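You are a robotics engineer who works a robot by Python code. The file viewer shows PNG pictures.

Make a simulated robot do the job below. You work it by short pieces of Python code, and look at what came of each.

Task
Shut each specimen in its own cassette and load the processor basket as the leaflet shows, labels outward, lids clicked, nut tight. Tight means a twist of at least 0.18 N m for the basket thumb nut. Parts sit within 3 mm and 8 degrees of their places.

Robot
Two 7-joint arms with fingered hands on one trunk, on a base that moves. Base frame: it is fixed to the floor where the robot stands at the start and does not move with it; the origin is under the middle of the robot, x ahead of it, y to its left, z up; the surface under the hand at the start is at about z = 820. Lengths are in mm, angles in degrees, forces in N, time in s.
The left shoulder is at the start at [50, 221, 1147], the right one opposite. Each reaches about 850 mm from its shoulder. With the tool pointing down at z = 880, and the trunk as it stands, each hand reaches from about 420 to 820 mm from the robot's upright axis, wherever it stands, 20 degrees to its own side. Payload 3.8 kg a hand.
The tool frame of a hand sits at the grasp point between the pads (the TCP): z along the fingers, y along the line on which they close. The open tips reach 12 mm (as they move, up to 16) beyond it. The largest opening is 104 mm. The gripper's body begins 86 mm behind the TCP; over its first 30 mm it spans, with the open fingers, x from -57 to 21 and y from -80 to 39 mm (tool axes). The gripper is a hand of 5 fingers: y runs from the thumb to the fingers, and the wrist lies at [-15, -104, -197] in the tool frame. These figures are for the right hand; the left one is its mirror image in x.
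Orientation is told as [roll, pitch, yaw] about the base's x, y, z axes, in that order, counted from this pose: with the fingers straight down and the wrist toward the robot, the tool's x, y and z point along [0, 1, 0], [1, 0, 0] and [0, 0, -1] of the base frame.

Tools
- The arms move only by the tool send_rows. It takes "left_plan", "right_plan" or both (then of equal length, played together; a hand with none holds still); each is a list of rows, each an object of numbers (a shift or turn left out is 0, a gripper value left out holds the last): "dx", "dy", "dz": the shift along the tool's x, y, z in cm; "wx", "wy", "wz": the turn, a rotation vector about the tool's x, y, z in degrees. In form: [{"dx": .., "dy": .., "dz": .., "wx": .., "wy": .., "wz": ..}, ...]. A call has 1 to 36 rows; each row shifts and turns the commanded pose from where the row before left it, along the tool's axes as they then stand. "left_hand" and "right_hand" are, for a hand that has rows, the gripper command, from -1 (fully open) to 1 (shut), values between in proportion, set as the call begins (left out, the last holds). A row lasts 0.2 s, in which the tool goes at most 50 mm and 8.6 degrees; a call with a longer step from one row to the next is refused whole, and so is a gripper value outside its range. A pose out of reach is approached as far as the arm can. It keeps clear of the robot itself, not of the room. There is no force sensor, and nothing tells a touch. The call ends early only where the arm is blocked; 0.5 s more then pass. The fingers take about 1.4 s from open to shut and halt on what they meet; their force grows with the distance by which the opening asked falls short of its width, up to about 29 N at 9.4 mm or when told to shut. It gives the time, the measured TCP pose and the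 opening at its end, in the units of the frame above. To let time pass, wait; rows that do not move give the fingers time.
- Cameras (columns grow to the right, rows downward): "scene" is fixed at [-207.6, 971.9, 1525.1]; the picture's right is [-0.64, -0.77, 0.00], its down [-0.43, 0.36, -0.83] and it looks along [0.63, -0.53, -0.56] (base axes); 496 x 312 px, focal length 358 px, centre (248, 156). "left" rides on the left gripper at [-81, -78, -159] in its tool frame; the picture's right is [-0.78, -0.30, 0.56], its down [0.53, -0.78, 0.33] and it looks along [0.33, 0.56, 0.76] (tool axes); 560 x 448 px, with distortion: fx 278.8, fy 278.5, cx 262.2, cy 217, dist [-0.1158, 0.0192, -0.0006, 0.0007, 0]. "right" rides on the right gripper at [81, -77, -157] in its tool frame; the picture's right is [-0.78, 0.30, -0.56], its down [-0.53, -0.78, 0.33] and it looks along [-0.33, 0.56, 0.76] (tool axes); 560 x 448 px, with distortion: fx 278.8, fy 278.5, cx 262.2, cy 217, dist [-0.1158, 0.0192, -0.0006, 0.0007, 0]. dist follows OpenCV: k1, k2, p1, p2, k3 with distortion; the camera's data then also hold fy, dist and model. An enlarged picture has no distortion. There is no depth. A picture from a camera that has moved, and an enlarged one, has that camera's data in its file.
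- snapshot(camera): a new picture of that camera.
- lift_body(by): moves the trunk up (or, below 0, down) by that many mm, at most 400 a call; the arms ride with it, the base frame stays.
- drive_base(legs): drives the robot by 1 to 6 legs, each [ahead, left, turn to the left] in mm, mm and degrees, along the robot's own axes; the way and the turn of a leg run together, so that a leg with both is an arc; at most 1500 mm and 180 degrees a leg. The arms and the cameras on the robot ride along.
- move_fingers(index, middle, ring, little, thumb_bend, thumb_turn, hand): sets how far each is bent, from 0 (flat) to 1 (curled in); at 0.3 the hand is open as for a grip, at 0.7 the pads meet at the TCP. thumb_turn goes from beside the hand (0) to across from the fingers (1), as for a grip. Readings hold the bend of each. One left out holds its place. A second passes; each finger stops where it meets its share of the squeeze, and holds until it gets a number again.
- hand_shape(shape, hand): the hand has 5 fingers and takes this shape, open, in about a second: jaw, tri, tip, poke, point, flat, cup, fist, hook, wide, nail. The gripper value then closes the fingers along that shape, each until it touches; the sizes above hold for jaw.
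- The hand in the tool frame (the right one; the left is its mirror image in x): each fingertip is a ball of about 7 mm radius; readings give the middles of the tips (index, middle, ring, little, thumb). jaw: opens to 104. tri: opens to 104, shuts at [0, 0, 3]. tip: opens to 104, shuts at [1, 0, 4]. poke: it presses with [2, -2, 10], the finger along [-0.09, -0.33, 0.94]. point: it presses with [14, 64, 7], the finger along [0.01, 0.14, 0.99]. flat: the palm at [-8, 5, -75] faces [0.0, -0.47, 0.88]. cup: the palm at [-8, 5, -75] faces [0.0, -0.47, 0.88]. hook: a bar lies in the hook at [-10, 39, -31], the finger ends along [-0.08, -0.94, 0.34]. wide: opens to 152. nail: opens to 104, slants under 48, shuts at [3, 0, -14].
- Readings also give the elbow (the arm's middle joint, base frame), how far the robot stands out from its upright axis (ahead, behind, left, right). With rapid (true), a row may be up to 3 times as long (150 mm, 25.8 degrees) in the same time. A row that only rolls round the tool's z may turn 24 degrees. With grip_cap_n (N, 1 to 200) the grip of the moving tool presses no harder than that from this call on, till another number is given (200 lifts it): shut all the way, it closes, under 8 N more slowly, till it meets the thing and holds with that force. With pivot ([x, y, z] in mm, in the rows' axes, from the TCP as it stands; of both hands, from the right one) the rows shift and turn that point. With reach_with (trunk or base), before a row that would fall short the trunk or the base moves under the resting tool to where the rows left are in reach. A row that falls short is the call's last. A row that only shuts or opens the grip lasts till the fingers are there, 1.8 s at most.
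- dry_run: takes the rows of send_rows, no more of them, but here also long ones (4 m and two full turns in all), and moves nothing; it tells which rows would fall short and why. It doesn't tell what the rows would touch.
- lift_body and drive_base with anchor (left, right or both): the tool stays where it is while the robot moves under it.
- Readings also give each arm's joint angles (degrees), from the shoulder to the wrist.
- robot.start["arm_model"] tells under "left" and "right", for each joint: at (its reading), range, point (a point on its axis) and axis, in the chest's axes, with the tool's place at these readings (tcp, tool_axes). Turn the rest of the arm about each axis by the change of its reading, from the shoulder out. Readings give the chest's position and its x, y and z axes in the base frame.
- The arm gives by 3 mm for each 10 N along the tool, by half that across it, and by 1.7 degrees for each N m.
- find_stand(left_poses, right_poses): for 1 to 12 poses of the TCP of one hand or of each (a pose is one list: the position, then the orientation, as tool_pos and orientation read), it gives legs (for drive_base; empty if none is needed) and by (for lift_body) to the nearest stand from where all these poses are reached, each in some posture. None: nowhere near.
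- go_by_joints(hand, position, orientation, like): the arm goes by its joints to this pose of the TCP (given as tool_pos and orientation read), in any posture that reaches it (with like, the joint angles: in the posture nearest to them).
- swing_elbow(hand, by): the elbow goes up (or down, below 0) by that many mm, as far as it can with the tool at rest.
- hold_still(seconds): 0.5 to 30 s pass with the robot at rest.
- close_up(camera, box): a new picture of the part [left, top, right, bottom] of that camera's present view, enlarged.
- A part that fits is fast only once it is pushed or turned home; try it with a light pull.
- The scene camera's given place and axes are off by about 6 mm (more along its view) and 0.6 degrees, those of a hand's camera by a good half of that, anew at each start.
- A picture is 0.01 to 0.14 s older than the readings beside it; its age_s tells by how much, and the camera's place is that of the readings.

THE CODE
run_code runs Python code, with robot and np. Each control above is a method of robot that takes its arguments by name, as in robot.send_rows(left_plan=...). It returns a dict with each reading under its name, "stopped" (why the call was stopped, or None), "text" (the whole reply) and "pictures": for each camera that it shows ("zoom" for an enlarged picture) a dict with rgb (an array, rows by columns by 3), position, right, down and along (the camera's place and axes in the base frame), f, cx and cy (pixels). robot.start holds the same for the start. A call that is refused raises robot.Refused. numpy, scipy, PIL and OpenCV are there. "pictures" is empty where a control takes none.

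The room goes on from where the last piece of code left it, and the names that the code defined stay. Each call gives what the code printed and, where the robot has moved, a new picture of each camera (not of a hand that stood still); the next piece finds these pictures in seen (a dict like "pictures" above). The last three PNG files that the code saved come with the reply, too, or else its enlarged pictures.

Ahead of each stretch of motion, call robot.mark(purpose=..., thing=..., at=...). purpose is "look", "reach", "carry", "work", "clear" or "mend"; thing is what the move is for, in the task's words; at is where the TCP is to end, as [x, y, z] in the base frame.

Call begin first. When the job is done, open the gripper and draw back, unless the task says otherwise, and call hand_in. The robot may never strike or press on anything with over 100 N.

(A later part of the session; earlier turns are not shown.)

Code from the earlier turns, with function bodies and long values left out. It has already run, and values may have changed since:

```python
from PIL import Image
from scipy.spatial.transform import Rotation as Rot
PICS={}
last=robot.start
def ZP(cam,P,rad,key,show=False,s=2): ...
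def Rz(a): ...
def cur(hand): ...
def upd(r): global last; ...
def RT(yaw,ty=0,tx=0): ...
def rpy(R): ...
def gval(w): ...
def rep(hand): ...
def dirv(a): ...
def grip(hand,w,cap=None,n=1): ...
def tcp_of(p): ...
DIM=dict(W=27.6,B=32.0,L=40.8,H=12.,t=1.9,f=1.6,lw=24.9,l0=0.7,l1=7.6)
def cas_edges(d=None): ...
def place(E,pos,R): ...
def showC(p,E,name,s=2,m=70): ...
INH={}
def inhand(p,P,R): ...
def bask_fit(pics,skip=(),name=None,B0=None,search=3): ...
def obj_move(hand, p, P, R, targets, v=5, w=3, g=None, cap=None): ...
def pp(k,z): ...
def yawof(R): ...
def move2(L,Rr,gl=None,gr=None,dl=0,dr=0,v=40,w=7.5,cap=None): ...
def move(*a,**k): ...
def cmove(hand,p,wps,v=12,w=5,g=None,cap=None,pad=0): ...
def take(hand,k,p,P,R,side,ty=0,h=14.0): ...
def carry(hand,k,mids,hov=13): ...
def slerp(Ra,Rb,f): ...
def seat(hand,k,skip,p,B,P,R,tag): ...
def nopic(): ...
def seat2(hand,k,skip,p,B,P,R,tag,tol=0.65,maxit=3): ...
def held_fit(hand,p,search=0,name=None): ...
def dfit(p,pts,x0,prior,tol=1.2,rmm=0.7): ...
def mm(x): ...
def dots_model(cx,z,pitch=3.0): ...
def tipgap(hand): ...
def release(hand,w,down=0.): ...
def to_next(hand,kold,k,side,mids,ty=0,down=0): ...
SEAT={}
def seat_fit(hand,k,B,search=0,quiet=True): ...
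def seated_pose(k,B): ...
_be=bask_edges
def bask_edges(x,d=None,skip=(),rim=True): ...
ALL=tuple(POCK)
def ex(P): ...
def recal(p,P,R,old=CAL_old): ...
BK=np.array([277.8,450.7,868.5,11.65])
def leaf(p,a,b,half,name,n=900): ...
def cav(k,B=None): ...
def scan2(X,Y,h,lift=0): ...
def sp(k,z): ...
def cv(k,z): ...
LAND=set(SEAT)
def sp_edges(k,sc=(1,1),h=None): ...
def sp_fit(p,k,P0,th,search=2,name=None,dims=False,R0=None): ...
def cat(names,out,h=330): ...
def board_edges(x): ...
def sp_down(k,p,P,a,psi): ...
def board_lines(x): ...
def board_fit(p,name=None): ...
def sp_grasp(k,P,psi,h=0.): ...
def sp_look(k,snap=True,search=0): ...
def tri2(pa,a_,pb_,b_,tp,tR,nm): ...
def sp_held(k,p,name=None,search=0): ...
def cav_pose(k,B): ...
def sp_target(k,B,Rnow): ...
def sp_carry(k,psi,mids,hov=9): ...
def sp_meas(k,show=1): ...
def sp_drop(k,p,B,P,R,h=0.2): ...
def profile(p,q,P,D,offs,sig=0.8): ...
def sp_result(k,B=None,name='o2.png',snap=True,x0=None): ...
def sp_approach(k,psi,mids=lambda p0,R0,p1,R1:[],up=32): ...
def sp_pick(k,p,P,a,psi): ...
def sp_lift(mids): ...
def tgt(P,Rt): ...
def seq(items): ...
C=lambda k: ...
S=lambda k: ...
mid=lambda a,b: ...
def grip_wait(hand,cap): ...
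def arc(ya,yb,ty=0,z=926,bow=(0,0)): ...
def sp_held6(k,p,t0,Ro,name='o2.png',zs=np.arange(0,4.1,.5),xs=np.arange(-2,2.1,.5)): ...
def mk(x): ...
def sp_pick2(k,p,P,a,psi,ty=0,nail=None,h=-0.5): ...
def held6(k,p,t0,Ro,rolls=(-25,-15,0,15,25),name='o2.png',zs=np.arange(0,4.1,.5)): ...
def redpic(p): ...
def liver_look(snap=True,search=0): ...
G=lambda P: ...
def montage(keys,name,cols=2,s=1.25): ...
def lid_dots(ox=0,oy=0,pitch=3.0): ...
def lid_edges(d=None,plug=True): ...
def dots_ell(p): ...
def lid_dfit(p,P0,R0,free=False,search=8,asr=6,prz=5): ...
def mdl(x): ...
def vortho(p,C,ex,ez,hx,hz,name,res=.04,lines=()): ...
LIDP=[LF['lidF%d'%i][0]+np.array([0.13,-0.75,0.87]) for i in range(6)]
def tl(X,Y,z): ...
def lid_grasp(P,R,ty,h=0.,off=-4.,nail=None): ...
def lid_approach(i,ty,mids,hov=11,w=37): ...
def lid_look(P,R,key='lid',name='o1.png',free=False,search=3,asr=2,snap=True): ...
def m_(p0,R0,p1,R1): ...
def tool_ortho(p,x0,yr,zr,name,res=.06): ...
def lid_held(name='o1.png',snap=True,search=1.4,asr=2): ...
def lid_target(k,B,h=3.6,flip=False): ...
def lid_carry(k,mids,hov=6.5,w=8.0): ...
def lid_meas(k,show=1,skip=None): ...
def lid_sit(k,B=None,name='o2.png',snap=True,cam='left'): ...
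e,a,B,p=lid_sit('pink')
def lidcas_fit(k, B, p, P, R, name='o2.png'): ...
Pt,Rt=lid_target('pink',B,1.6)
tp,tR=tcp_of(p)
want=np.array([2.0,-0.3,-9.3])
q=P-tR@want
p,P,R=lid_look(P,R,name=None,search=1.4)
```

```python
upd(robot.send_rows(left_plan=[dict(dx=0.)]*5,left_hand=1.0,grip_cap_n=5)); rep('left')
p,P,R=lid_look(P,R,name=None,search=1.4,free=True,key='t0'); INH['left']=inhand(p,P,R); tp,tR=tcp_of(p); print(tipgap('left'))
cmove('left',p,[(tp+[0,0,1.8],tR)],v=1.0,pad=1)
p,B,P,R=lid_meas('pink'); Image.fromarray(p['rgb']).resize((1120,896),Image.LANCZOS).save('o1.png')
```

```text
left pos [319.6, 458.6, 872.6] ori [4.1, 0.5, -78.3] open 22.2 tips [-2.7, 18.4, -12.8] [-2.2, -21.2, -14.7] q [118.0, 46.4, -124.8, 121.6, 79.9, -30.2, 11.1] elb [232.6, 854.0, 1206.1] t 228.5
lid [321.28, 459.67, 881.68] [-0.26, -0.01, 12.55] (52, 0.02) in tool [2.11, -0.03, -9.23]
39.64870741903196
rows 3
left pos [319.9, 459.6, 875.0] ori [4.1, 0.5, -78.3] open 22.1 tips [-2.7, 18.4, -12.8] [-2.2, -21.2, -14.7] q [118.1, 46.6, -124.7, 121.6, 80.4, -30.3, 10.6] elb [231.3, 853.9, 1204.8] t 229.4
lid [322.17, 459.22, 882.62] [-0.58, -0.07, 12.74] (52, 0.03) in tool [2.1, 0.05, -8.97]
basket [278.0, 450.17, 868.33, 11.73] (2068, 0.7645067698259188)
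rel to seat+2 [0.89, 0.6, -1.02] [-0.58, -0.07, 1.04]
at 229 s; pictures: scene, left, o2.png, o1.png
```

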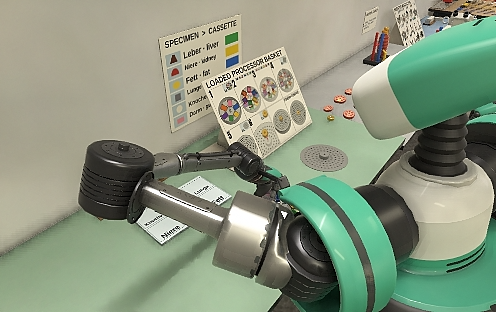

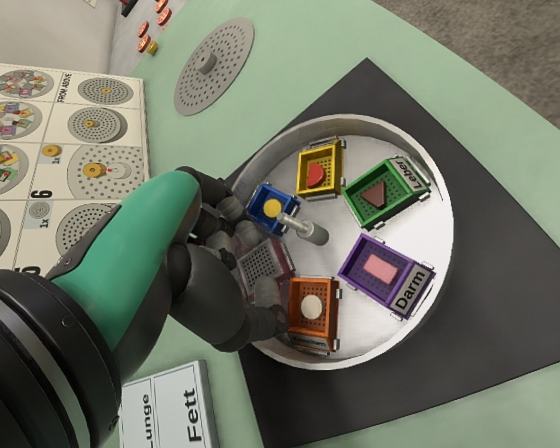

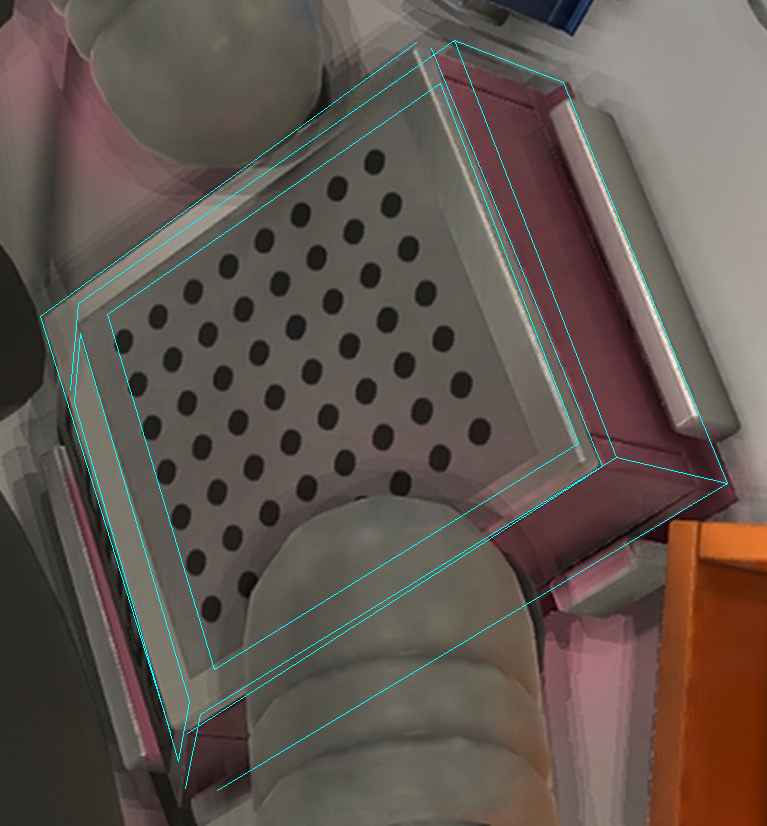

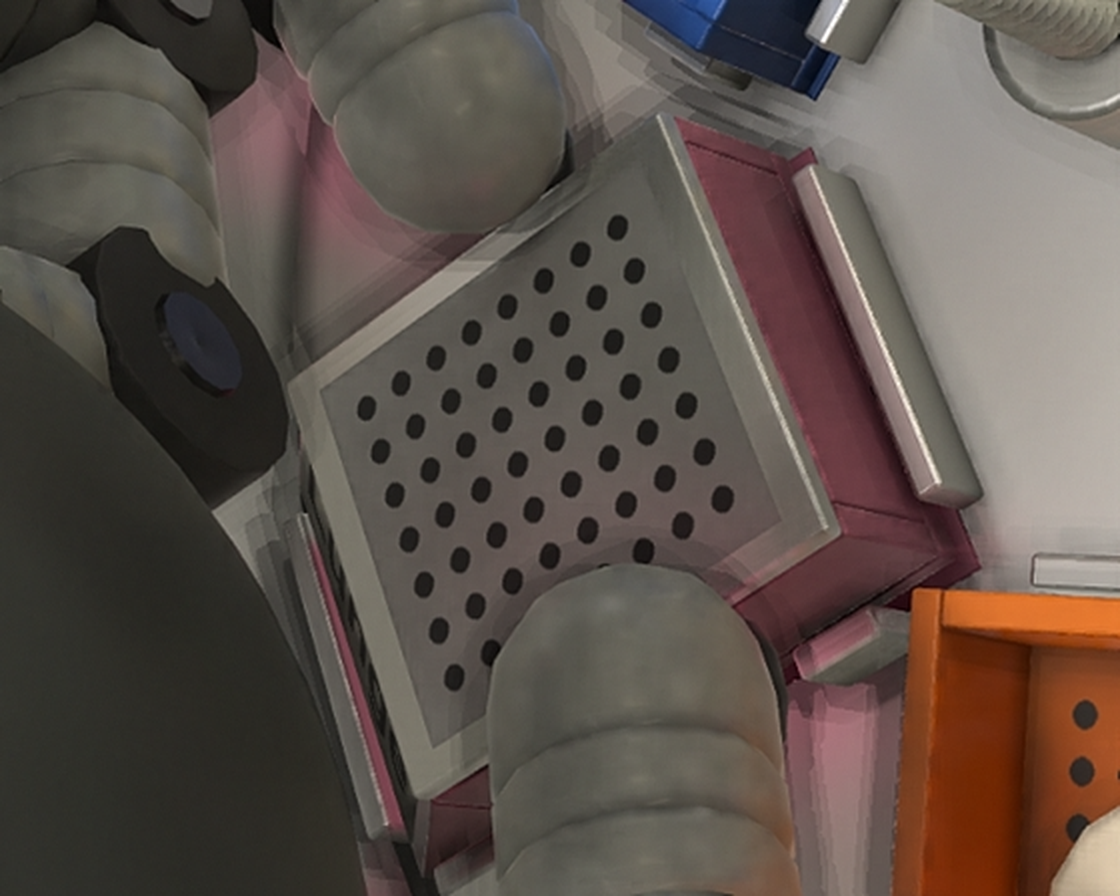

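```python
def faces(p,P,R):
    a=vortho(p,P+R@np.array([-16,0,-7]),R[:,1],R[:,2],18,9,None,res=.05); b=vortho(p,P+R@np.array([0,14,-7]),R[:,0],R[:,2],18,9,None,res=.05); return np.hstack([a,b])
rows=[]
for key in ('ls_pink','t0','lid'):
    pp=PICS[key]; tp,tR=tcp_of(pp); P_,R_,inf=lid_dfit(pp,tp+tR@np.array([2.1,-.5,-9.4]),R,free=True,search=1.4,asr=2); rows.append(faces(pp,P_,R_))
Image.fromarray(np.vstack(rows)).save('o1.png')
```

```text
at 229 s; pictures: o1.png
```

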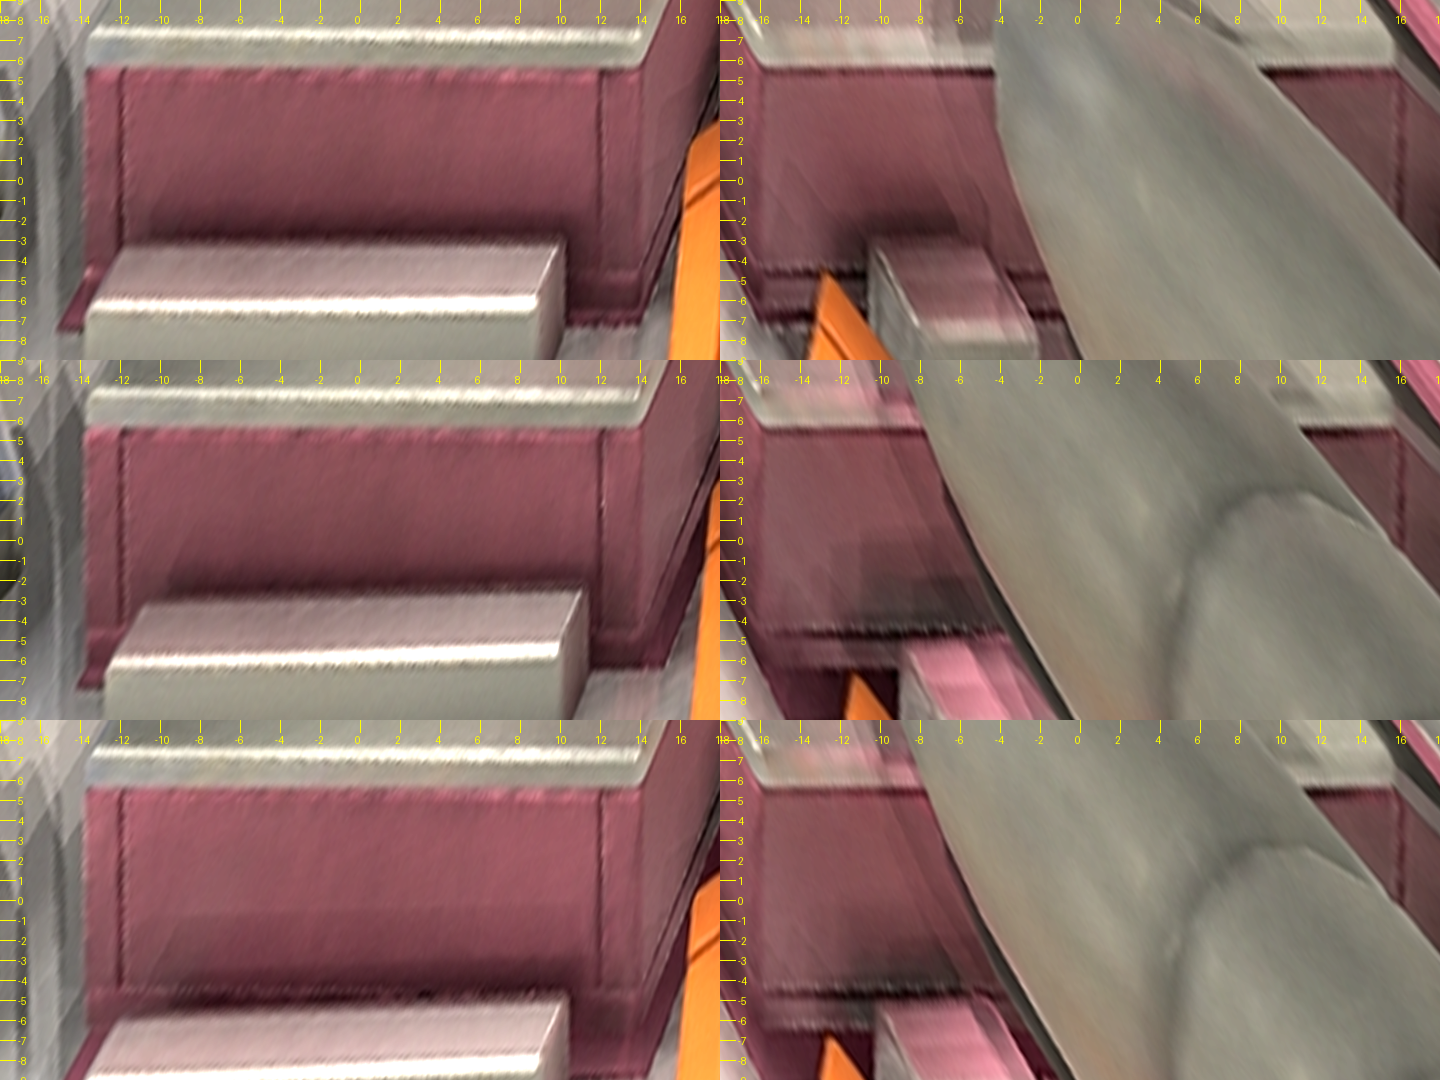

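```python
tp,tR=tcp_of(p); Pt,Rt=lid_target('pink',B,1.6)
cmove('left',p,[(tp+Rt@np.array([-0.5,0,-1.2]),tR)],v=1.0,pad=1)
grip('left',33)
e,a,B,p=lid_sit('pink',name=None); Pt,Rt=lid_target('pink',B,1.6); P=Pt+Rt@e; R=Rt@Rz(a[2]); tp,tR=tcp_of(p)
def press_pose(P,R,tR,h): return P+[0,0,h]-tR@np.array([-2.7,-0.3,-7.7])
q=press_pose(P,R,tR,3.0); print(q-tp)
cmove('left',p,[(tp+[0,0,3],tR),(q,tR)],v=4)
p,P,R=lid_look(P,R,name=None,search=1.4); print(press_pose(P,R,tR,0)-tcp_of(p)[0])
```

```text
rows 2
left pos [319.6, 459.1, 874.4] ori [4.1, 0.5, -78.3] open 22.1 tips [-2.7, 18.4, -12.8] [-2.2, -21.2, -14.7] q [118.1, 46.7, -124.8, 121.7, 80.2, -30.3, 10.7] elb [231.3, 853.9, 1204.8] t 230.2
left pos [319.6, 459.1, 874.3] ori [4.1, 0.5, -78.3] open 31.8 tips [-2.0, 24.3, -13.1] [-1.7, -25.1, -15.4] q [118.0, 46.6, -124.8, 121.7, 80.1, -30.3, 10.8] elb [231.3, 853.9, 1204.8] t 231.6
basket [277.61, 449.99, 868.35, 11.77] (1877, 0.8321790090570058)
LID pink [0.64, 0.74, -0.04] [-0.0, -0.03, 0.58] (56, 0.02)
[5.  0.5 4.1]
rows 4
left pos [324.6, 459.1, 878.2] ori [4.1, 0.5, -78.3] open 31.8 tips [-2.0, 24.3, -13.1] [-1.7, -25.1, -15.4] q [118.2, 46.7, -124.2, 120.9, 82.4, -30.6, 8.7] elb [229.9, 851.8, 1204.2] t 232.8
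lid [321.04, 459.65, 881.42] [0.01, -0.01, 12.27] (54, 0.02) in tool [-3.08, -0.75, -4.54]
[-0.2  0.4 -3.2]
at 233 s; pictures: scene, left, 863_zoom.png, 864_zoom.png, 867_zoom.png
```

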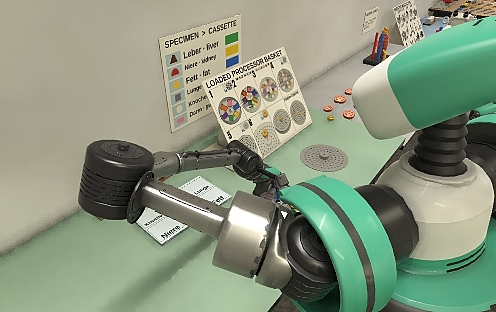

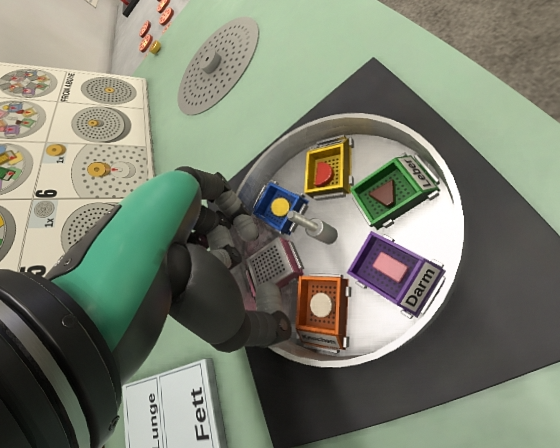

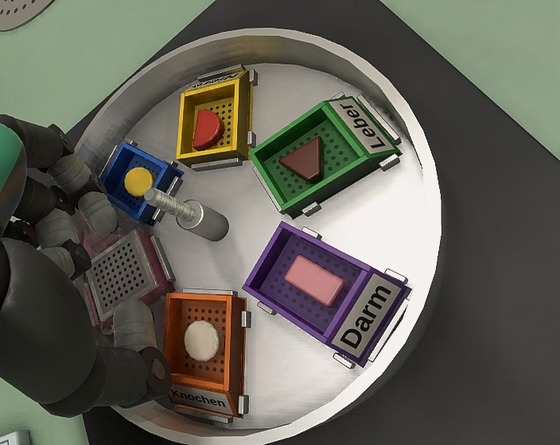

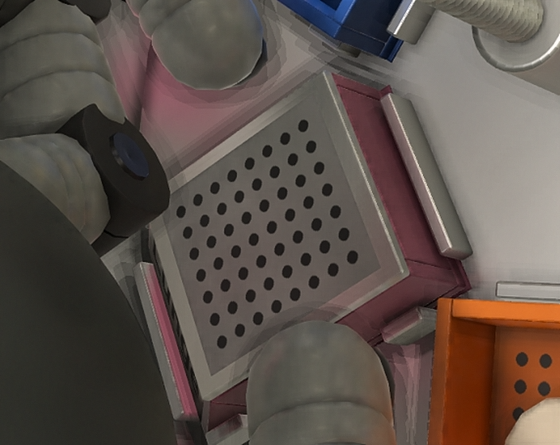

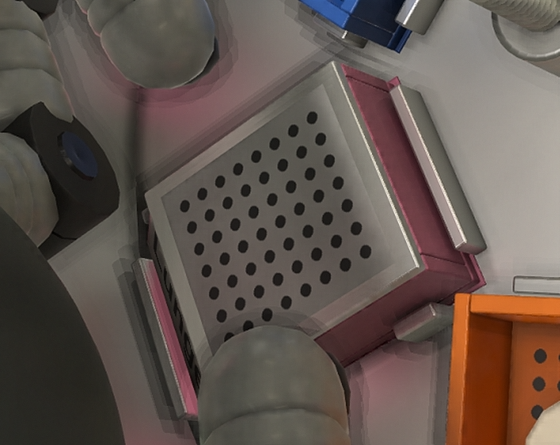

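```python
def down_rows(R0,steps,lat=(0,0,0)):
    out=[]
    for s in steps:
        d=R0.T@(np.array([0,0,-s])+np.array(lat)/len(steps))/10; out.append(dict(dx=float(d[0]),dy=float(d[1]),dz=float(d[2])))
    return out
tp,tR=tcp_of(p); z0=tp[2]; h0=tp[2]-press_pose(P,R,tR,0)[2]
robot.mark(purpose='work',thing='cassette lid',at=[float(v) for v in press_pose(P,R,tR,0)])
upd(robot.send_rows(left_plan=[dict(dx=0.)]*2+down_rows(tR,[2,3,3,2,1.2])+[dict(dx=0.)],left_hand=gval(12),grip_cap_n=200)); rep('left')
p2,P2,R2=lid_look(P,R,name='o1.png',search=1.4,free=True); tp2,tR2=tcp_of(p2)
print('hand over lid',tp2[2]-press_pose(P2,R2,tR2,0)[2],'commanded',h0-11.2, 'reading',last['left_tool_pos'])
Image.fromarray(faces(p2,P2,R2)).save('o2.png')
```

```text
left pos [324.4, 457.7, 874.3] ori [4.2, 0.0, -78.3] open 12.7 tips [-3.3, 11.7, -15.8] [-2.6, -13.6, -14.9] q [117.3, 46.6, -124.3, 120.6, 80.8, -29.8, 9.4] elb [232.6, 852.7, 1202.0] t 235.7
lid [322.21, 458.02, 880.81] [0.39, -0.3, 12.65] (33, 0.1) in tool [-2.16, -1.11, -8.95]
hand over lid -1.2778581046208046 commanded -8.026290925559987 reading [324.4, 457.7, 874.3]
at 236 s; pictures: scene, left, o1.png, o2.png
```

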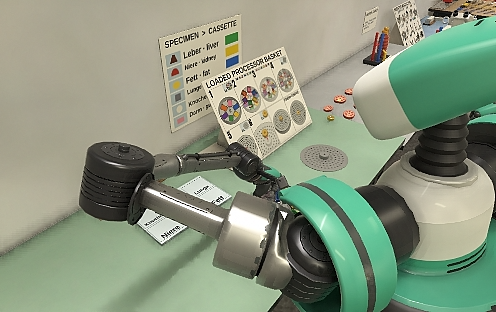

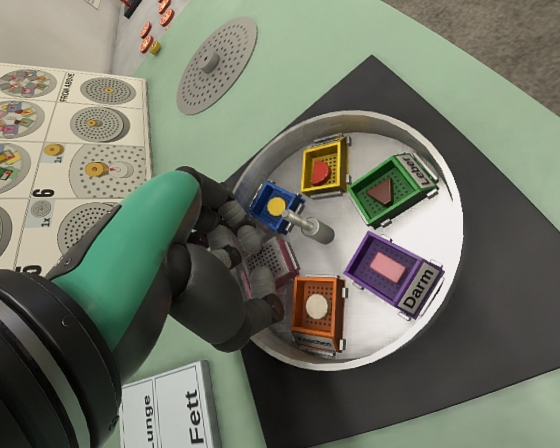

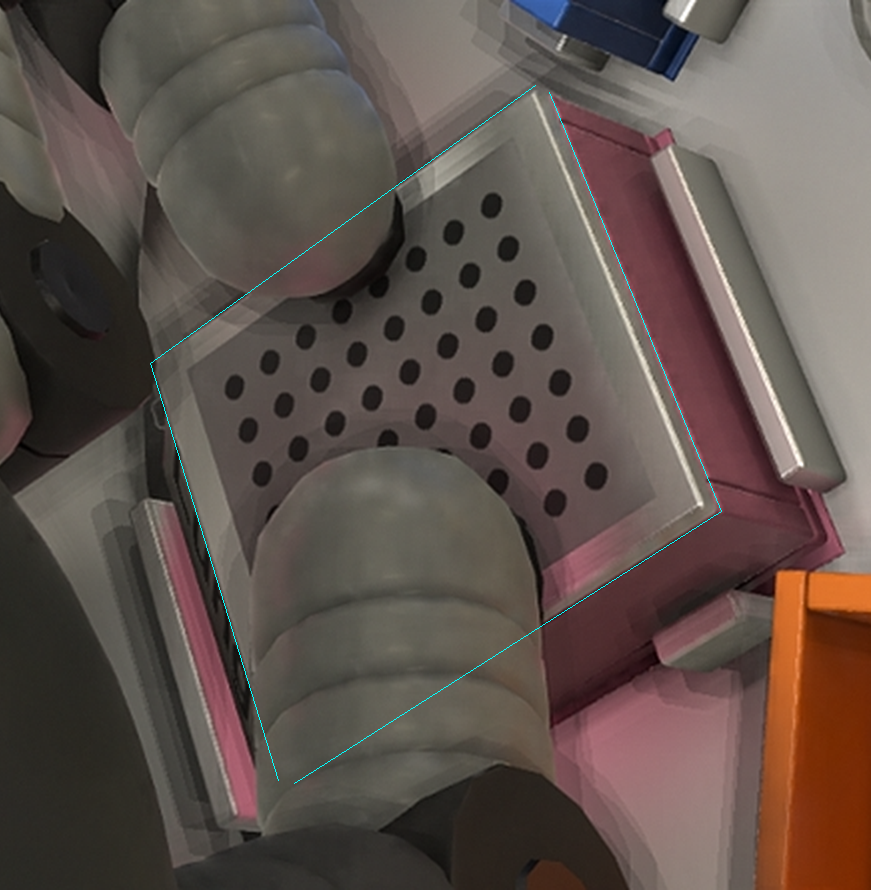

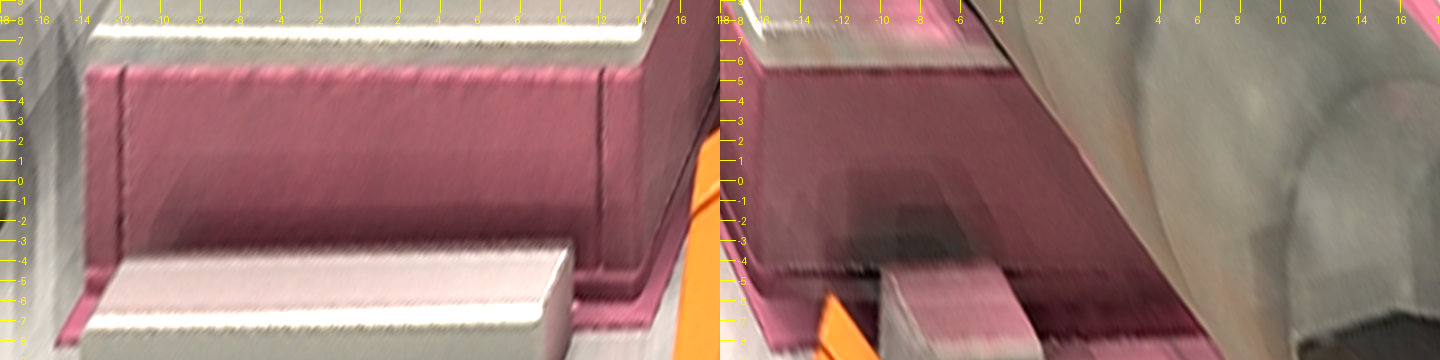

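```python
def lift_off(give,up=7):
    tR=cur('left')[1]; robot.mark(purpose='clear',thing='cassette lid',at=[float(v) for v in cur('left')[0]+[0,0,up]])
    upd(robot.send_rows(left_plan=down_rows(tR,[-give,-up]))); rep('left')
lift_off(6.7,8)
e,a,B,p=lid_sit('pink',name='o2.png')
def to_rail(z=920):
    def m_(p0,R0,p1,R1): 
        q=p0+(p1-p0)*.45; q[2]=z
        return [(p0+[3,0,24],R0),(q,slerp(R0,R1,.6))]
    return m_
lid_approach(4,7,to_rail(),hov=12)
p,P,R=lid_look(LIDP[4],Rz(11.6))
```

```text
left pos [323.4, 460.6, 881.5] ori [4.0, 0.5, -78.2] open 11.6 tips [-2.0, 15.3, -11.5] [-3.0, -13.9, -14.7] q [118.1, 47.1, -123.6, 121.2, 82.4, -31.2, 8.6] elb [230.4, 857.1, 1206.9] t 236.6
basket [276.61, 450.94, 867.88, 11.72] (1910, 0.7958115183246073)
LID pink [0.85, 0.23, -0.04] [0.04, 0.01, 1.09] (35, 0.04)
rows 12 err [0.77, 1.36, -1.3] [0.31, -0.04, -0.1]
left pos [630.4, 581.1, 876.0] ori [7.1, 0.3, -78.5] open 36.3 tips [-0.8, 25.9, -14.2] [-1.4, -26.6, -15.2] q [92.0, 18.7, -94.9, 17.7, 129.5, -65.2, -80.2] elb [274.9, 711.8, 1114.8] t 239.5
lid [629.64, 580.32, 874.61] [-0.0, 0.01, 11.61] (55, 0.02) in tool [-1.31, -0.19, -0.17]
at 240 s; pictures: scene, left, o2.png, o1.png
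```

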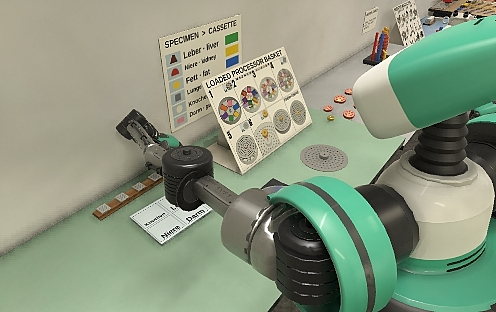

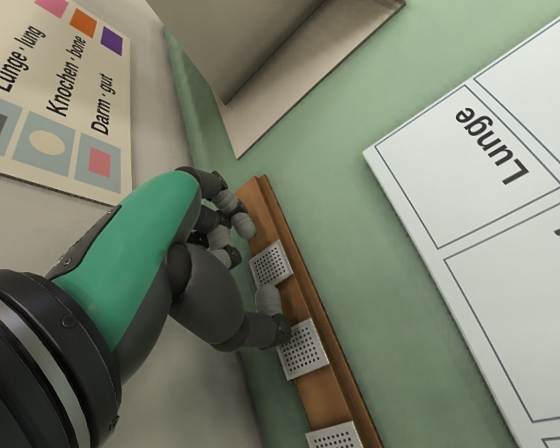

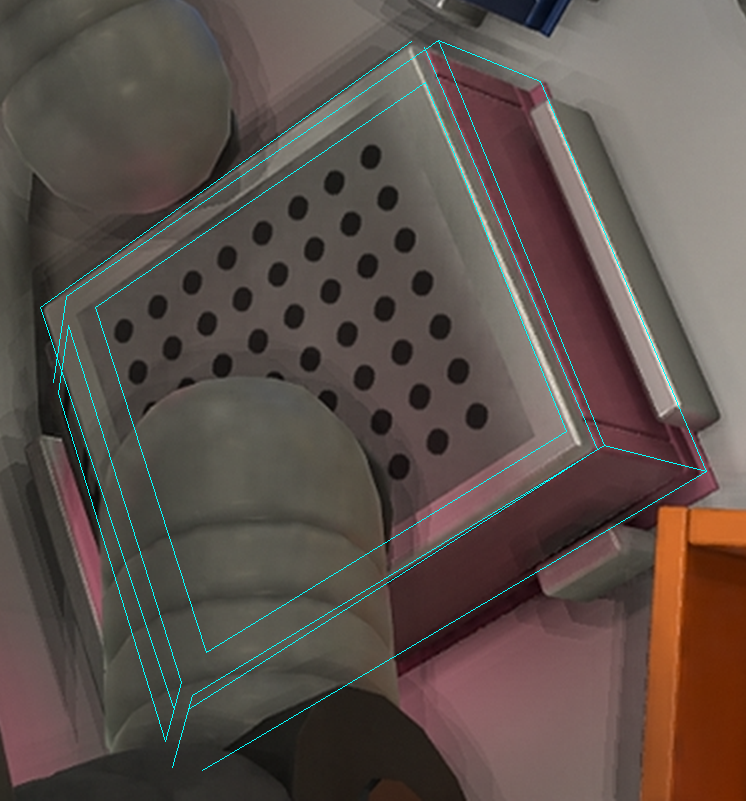

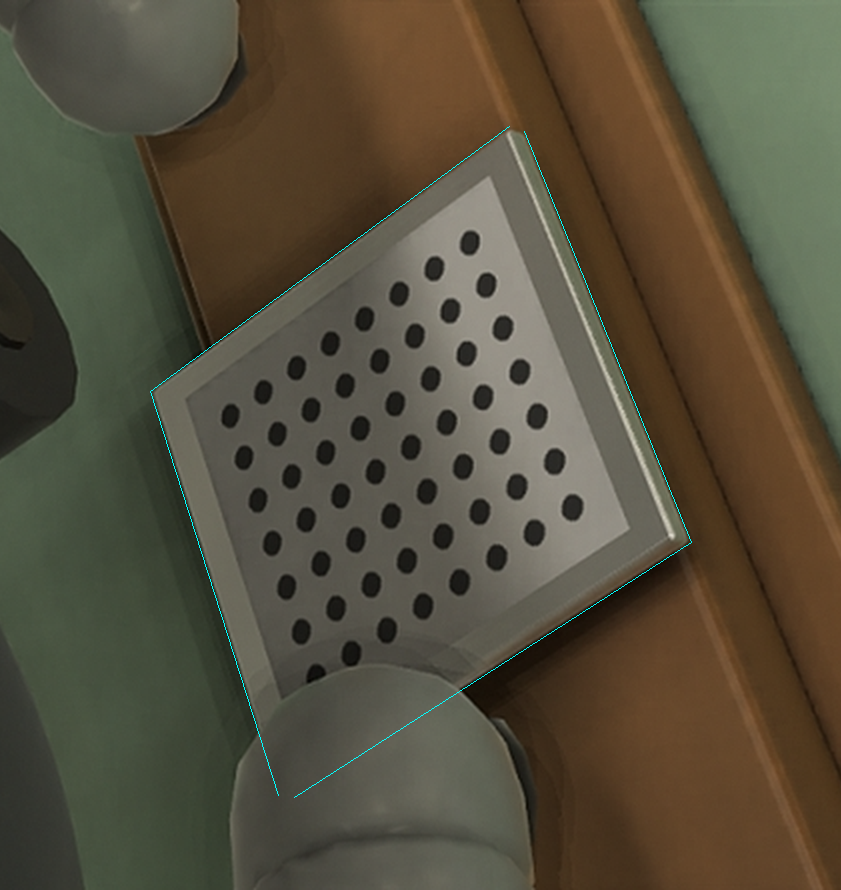

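```python
def upd_seat(k,e,a): t=SEAT[k][0].copy(); t[:2]+=e[:2]; t[1]+=4.5*np.radians(a[2]); SEAT[k]=(t,SEAT[k][1]+a[2],SEAT[k][2])
upd_seat('pink',e,a)
NL=[-2.7,-0.1,-7.8]
def lid_pick(p,P,R,ty):
    gp,gR=lid_grasp(P,R,ty,h=0.,nail=NL)
    cmove('left',p,[(gp+[0,0,5],gR),(gp,gR,3)],v=6)
    p,P,R=lid_look(P,R,name=None); d=lid_grasp(P,R,ty,nail=NL)[0]-tcp_of(p)[0]; print('left to go',d); tp,tR=tcp_of(p)
    if np.abs(d).max()>2.2: return p,P,R,False
    cmove('left',p,[(tp+np.array([d[0]*.6,d[1]*.6,min(d[2]-0.2,0)]),tR)],v=3,g=1.0,cap=5,pad=5)
    p,P,R=lid_look(P,R,free=True); print('gap',tipgap('left')); INH['left']=inhand(p,P,R); return p,P,R,True
p,P,R,ok=lid_pick(p,P,R,7)
```

```text
rows 4
left pos [630.1, 579.8, 866.8] ori [7.1, 0.3, -78.4] open 36.3 tips [-0.8, 25.9, -14.2] [-1.4, -26.6, -15.2] q [91.1, 19.4, -94.7, 19.2, 129.0, -63.9, -80.0] elb [273.7, 715.7, 1112.9] t 240.6
lid [629.84, 581.25, 875.16] [-0.02, 0.04, 11.59] (56, 0.02) in tool [1.71, -0.82, -9.95]
left to go [-0.   0.7 -0.9]
rows 1
left pos [630.3, 581.3, 866.8] ori [7.1, 0.3, -78.4] open 21.9 tips [-1.6, 18.3, -12.7] [-1.7, -22.0, -15.6] q [91.2, 20.3, -94.8, 20.8, 128.9, -63.5, -79.4] elb [275.9, 719.8, 1111.6] t 242.3
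lid [628.85, 580.87, 875.66] [-0.04, 0.0, 11.01] (52, 0.1) in tool [2.22, 0.09, -9.8]
gap 40.40433145097193
at 242 s; pictures: scene, left, o1.png
```

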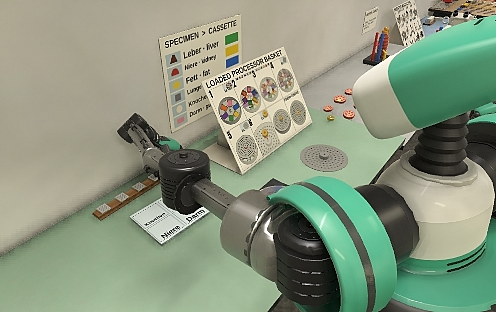

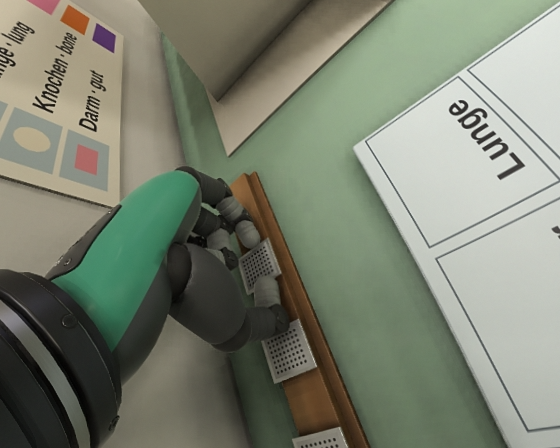

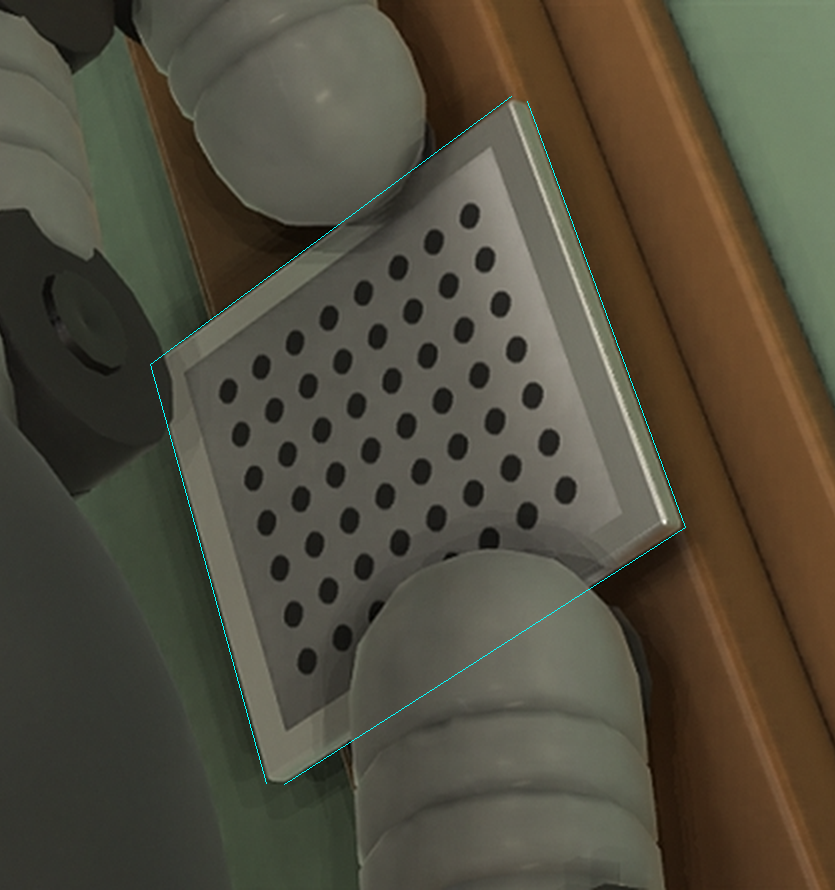

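```python
LIDDED={'pink'}
def bask_edges(x,d=None,skip=(),rim=True):
    E=_be(x,d,skip,rim); C=cas_edges(); top=[e for e in C if e[0][2]==DIM['H'] and e[1][2]==DIM['H']]
    for k in LAND:
        if k in LIDDED: E+=place(lid_edges(),*lid_target(k,np.array(x),1.6))
        elif k!=BUSY: E+=place(top,*seated_pose(k,np.array(x)))
    return E
BUSY='blue'
def from_rail(ya,yb,z=918,bow=0.):
    def m_(p0,R0,p1,R1):
        ty=rpy(R1); o=[(p0+[0,0,14]-2*dirv(11.6),R0,7)]
        for s,zz in ((.12,z-14),(.5,z),(.88,z)):
            q=p0+(p1-p0)*s+bow*dirv(101.6)*4*s*(1-s); q[2]=zz; o.append((q,RT(ya+(yb-ya)*(s+(s-.5)*.12),7-3.5*s)))
        return o
    return m_
def preset(rel=3.5):
    t,Ro=INH['left']; INH['left']=(t,RT(0,rel).T@Rz(90))
preset(); lid_carry('blue',from_rail(-78.4,-138.3,bow=10),hov=7)
p,B,P,R=lid_meas('blue',2)
```

```text
tool [   3.5    0.  -138.4]
rows 14 err [-2.29, -2.88, 0.5] [-0.14, 0.01, 0.1]
left pos [304.5, 416.2, 881.4] ori [3.6, -0.1, -138.3] open 21.2 tips [-1.6, 18.3, -12.7] [-1.7, -19.9, -14.7] q [99.2, 33.0, -102.4, 95.0, 126.1, -62.6, -78.5] elb [265.2, 781.8, 1148.5] t 245.5
lid [306.74, 414.33, 889.46] [0.93, -2.93, -48.52] (54, 0.13) in tool [2.3, 0.45, -9.75]
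basket [277.7, 450.55, 867.84, 11.77] (1574, 0.8424396442185514)
rel to seat+2 [1.84, -3.02, 6.31] [0.93, -2.93, -0.24]
at 246 s; pictures: scene, left, o1.png, o2.png
```

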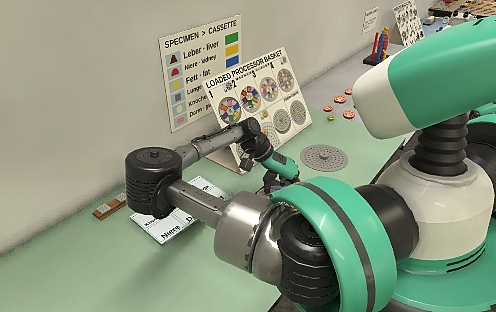

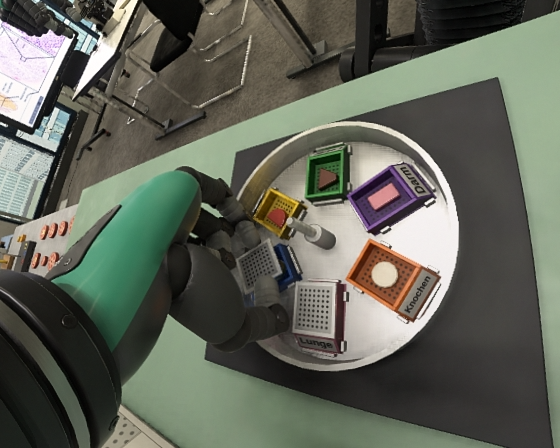

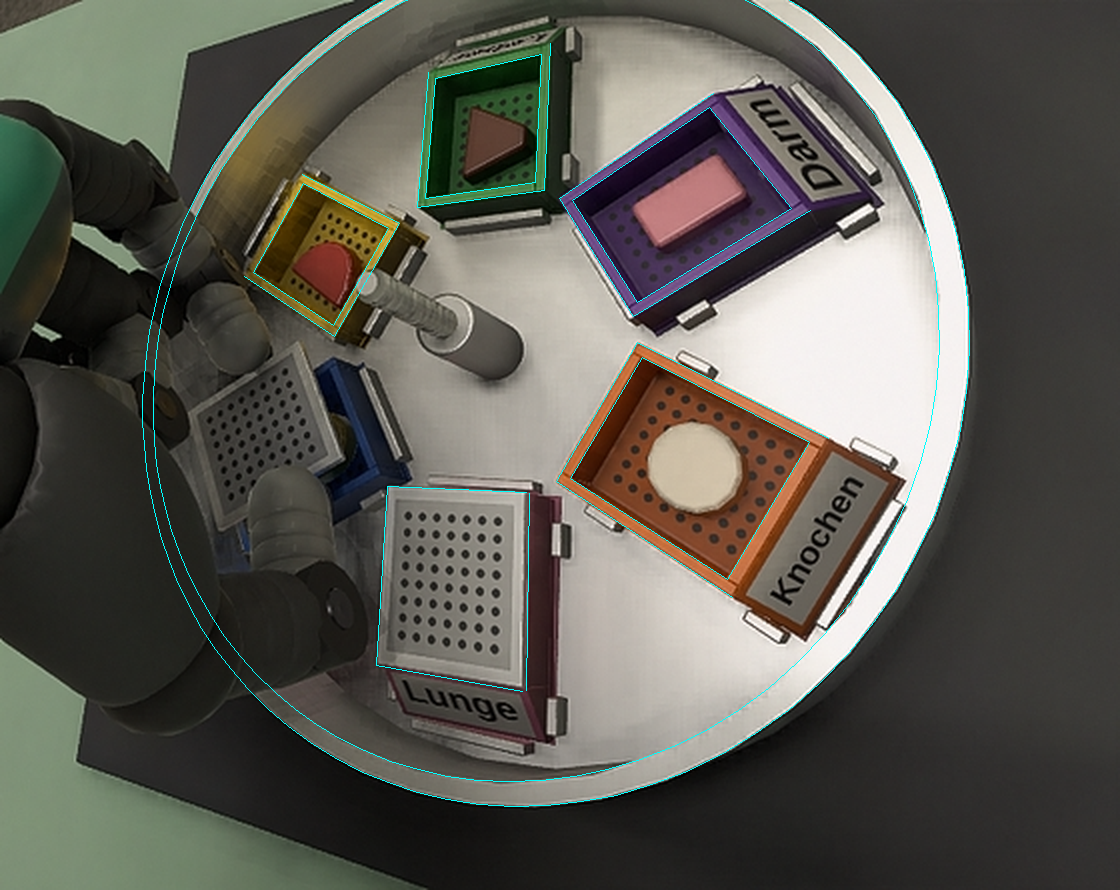

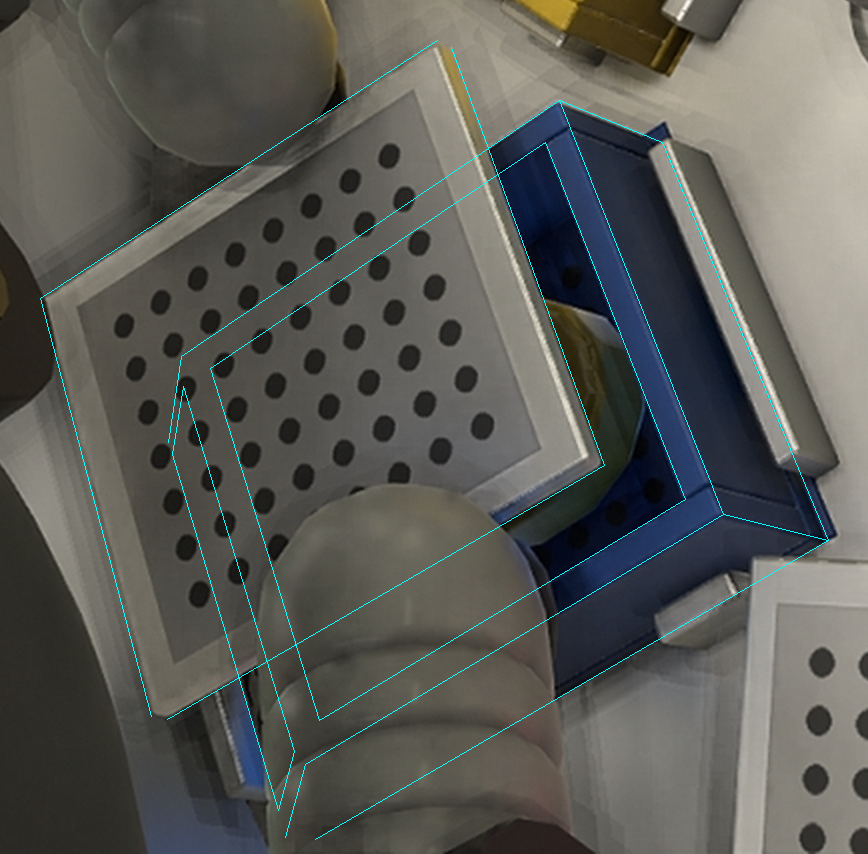

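```python
Pt,Rt=lid_target('blue',B)
obj_move('left',p,P,R,[(Pt+[0,0,2.2],Rt),(Pt+[0,0,0.7],Rt,1.5)],v=3.5)
p,B,P,R=lid_meas('blue',0); Pt,Rt=lid_target('blue',B)
obj_move('left',p,P,R,[(Pt+[0,0,0.2],Rt),(Pt+[0,0,-1.8],Rt,1.2)],v=1.2)
p,B,P,R=lid_meas('blue'); Image.fromarray(faces(p,P,R)).save('o1.png')
```

```text
rows 4
left pos [304.8, 419.4, 876.2] ori [0.8, -1.0, -138.0] open 21.2 tips [-1.6, 18.3, -12.7] [-1.7, -19.9, -14.7] q [98.1, 31.9, -102.4, 92.3, 127.5, -64.9, -78.6] elb [267.3, 780.0, 1143.2] t 246.5
lid [307.38, 417.88, 883.17] [0.08, -0.27, -48.12] (54, 0.13) in tool [2.29, 0.46, -9.76]
basket [277.43, 450.73, 867.6, 11.71] (1497, 0.8423513694054776)
rel to seat+2 [-0.07, -0.05, 0.26] [0.08, -0.27, 0.22]
rows 3
left pos [305.4, 418.8, 873.6] ori [0.8, -1.0, -138.0] open 21.9 tips [-1.6, 18.3, -12.7] [-2.6, -20.8, -15.5] q [97.9, 31.9, -102.3, 92.1, 127.4, -64.8, -78.8] elb [267.2, 777.9, 1140.1] t 247.4
lid [308.16, 417.45, 882.98] [-1.99, -0.22, -47.95] (53, 0.1) in tool [2.16, 0.11, -9.97]
basket [277.93, 450.18, 868.75, 11.72] (1509, 0.851557322730285)
rel to seat+2 [0.02, 0.24, -1.09] [-1.99, -0.22, 0.38]
at 248 s; pictures: scene, left, o2.png, o1.png
```

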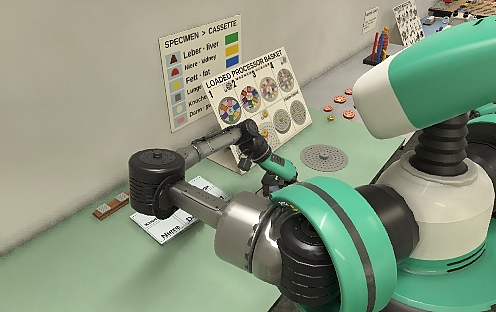

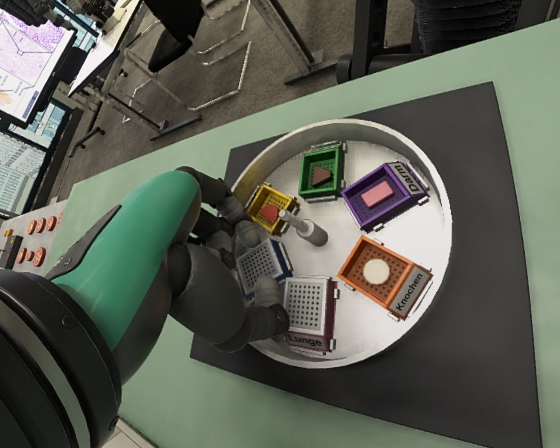

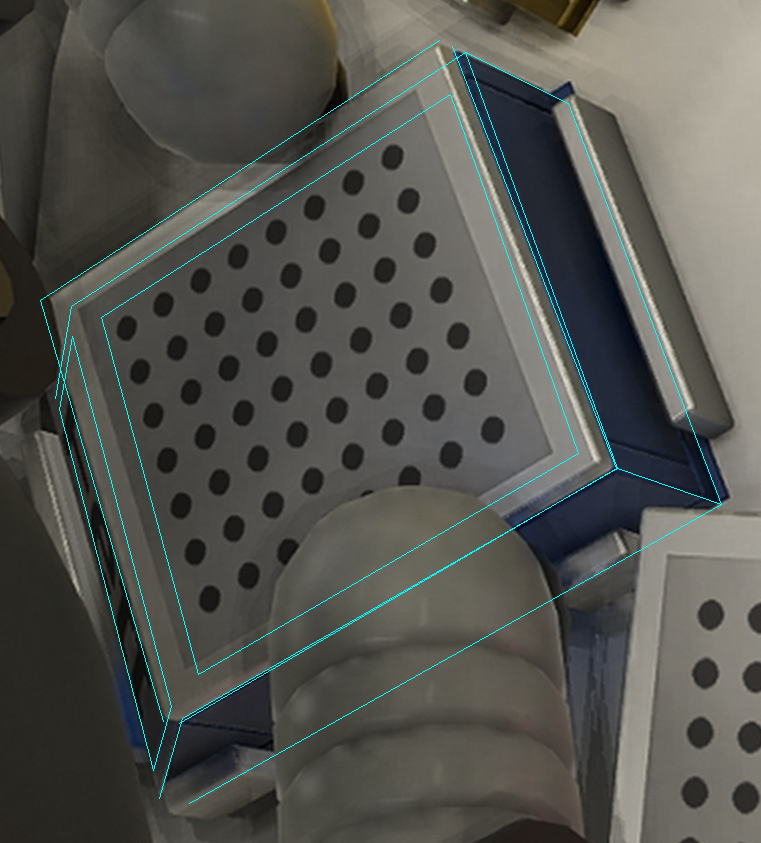

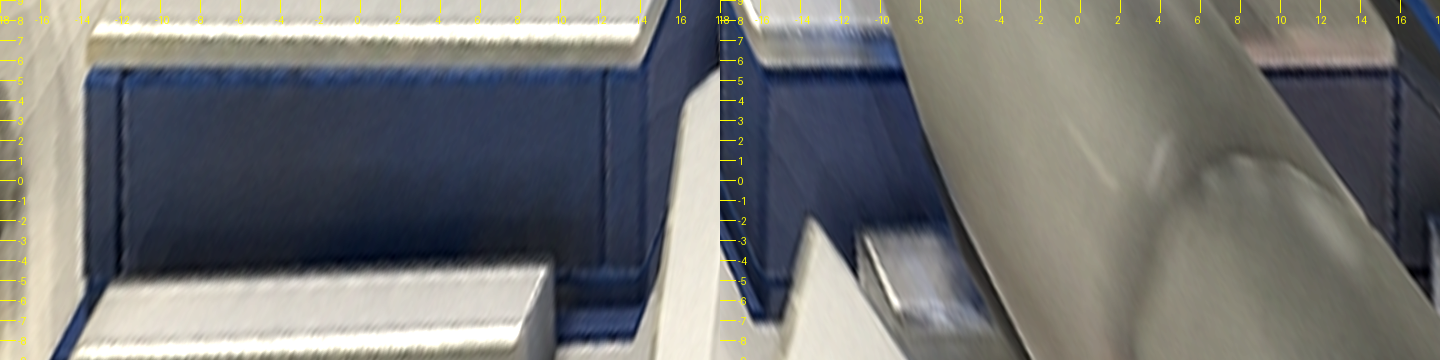

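```python
tp,tR=tcp_of(p); Pt,Rt=lid_target('blue',B)
robot.mark(purpose='work',thing='cassette lid',at=[float(v) for v in tp+[0,0,2.5]])
cmove('left',p,[(tp+[0,0,2.6],tR)],v=1.4,pad=1)
p,B,P,R=lid_meas('blue'); Image.fromarray(faces(p,P,R)).save('o1.png')
```

```text
rows 3
left pos [306.4, 420.2, 875.2] ori [0.8, -1.0, -138.0] open 21.9 tips [-1.3, 18.2, -13.8] [-3.2, -21.4, -13.5] q [98.0, 32.0, -102.2, 92.2, 127.4, -65.1, -78.7] elb [269.0, 778.4, 1143.0] t 248.4
lid [307.9, 418.57, 883.38] [-4.42, -0.54, -47.85] (52, 0.02) in tool [2.03, -0.25, -9.85]
basket [277.42, 450.74, 867.52, 11.79] (1502, 0.8402130492676432)
rel to seat+2 [-0.22, 0.73, 0.54] [-4.42, -0.54, 0.41]
at 248 s; pictures: scene, o2.png, o1.png
```

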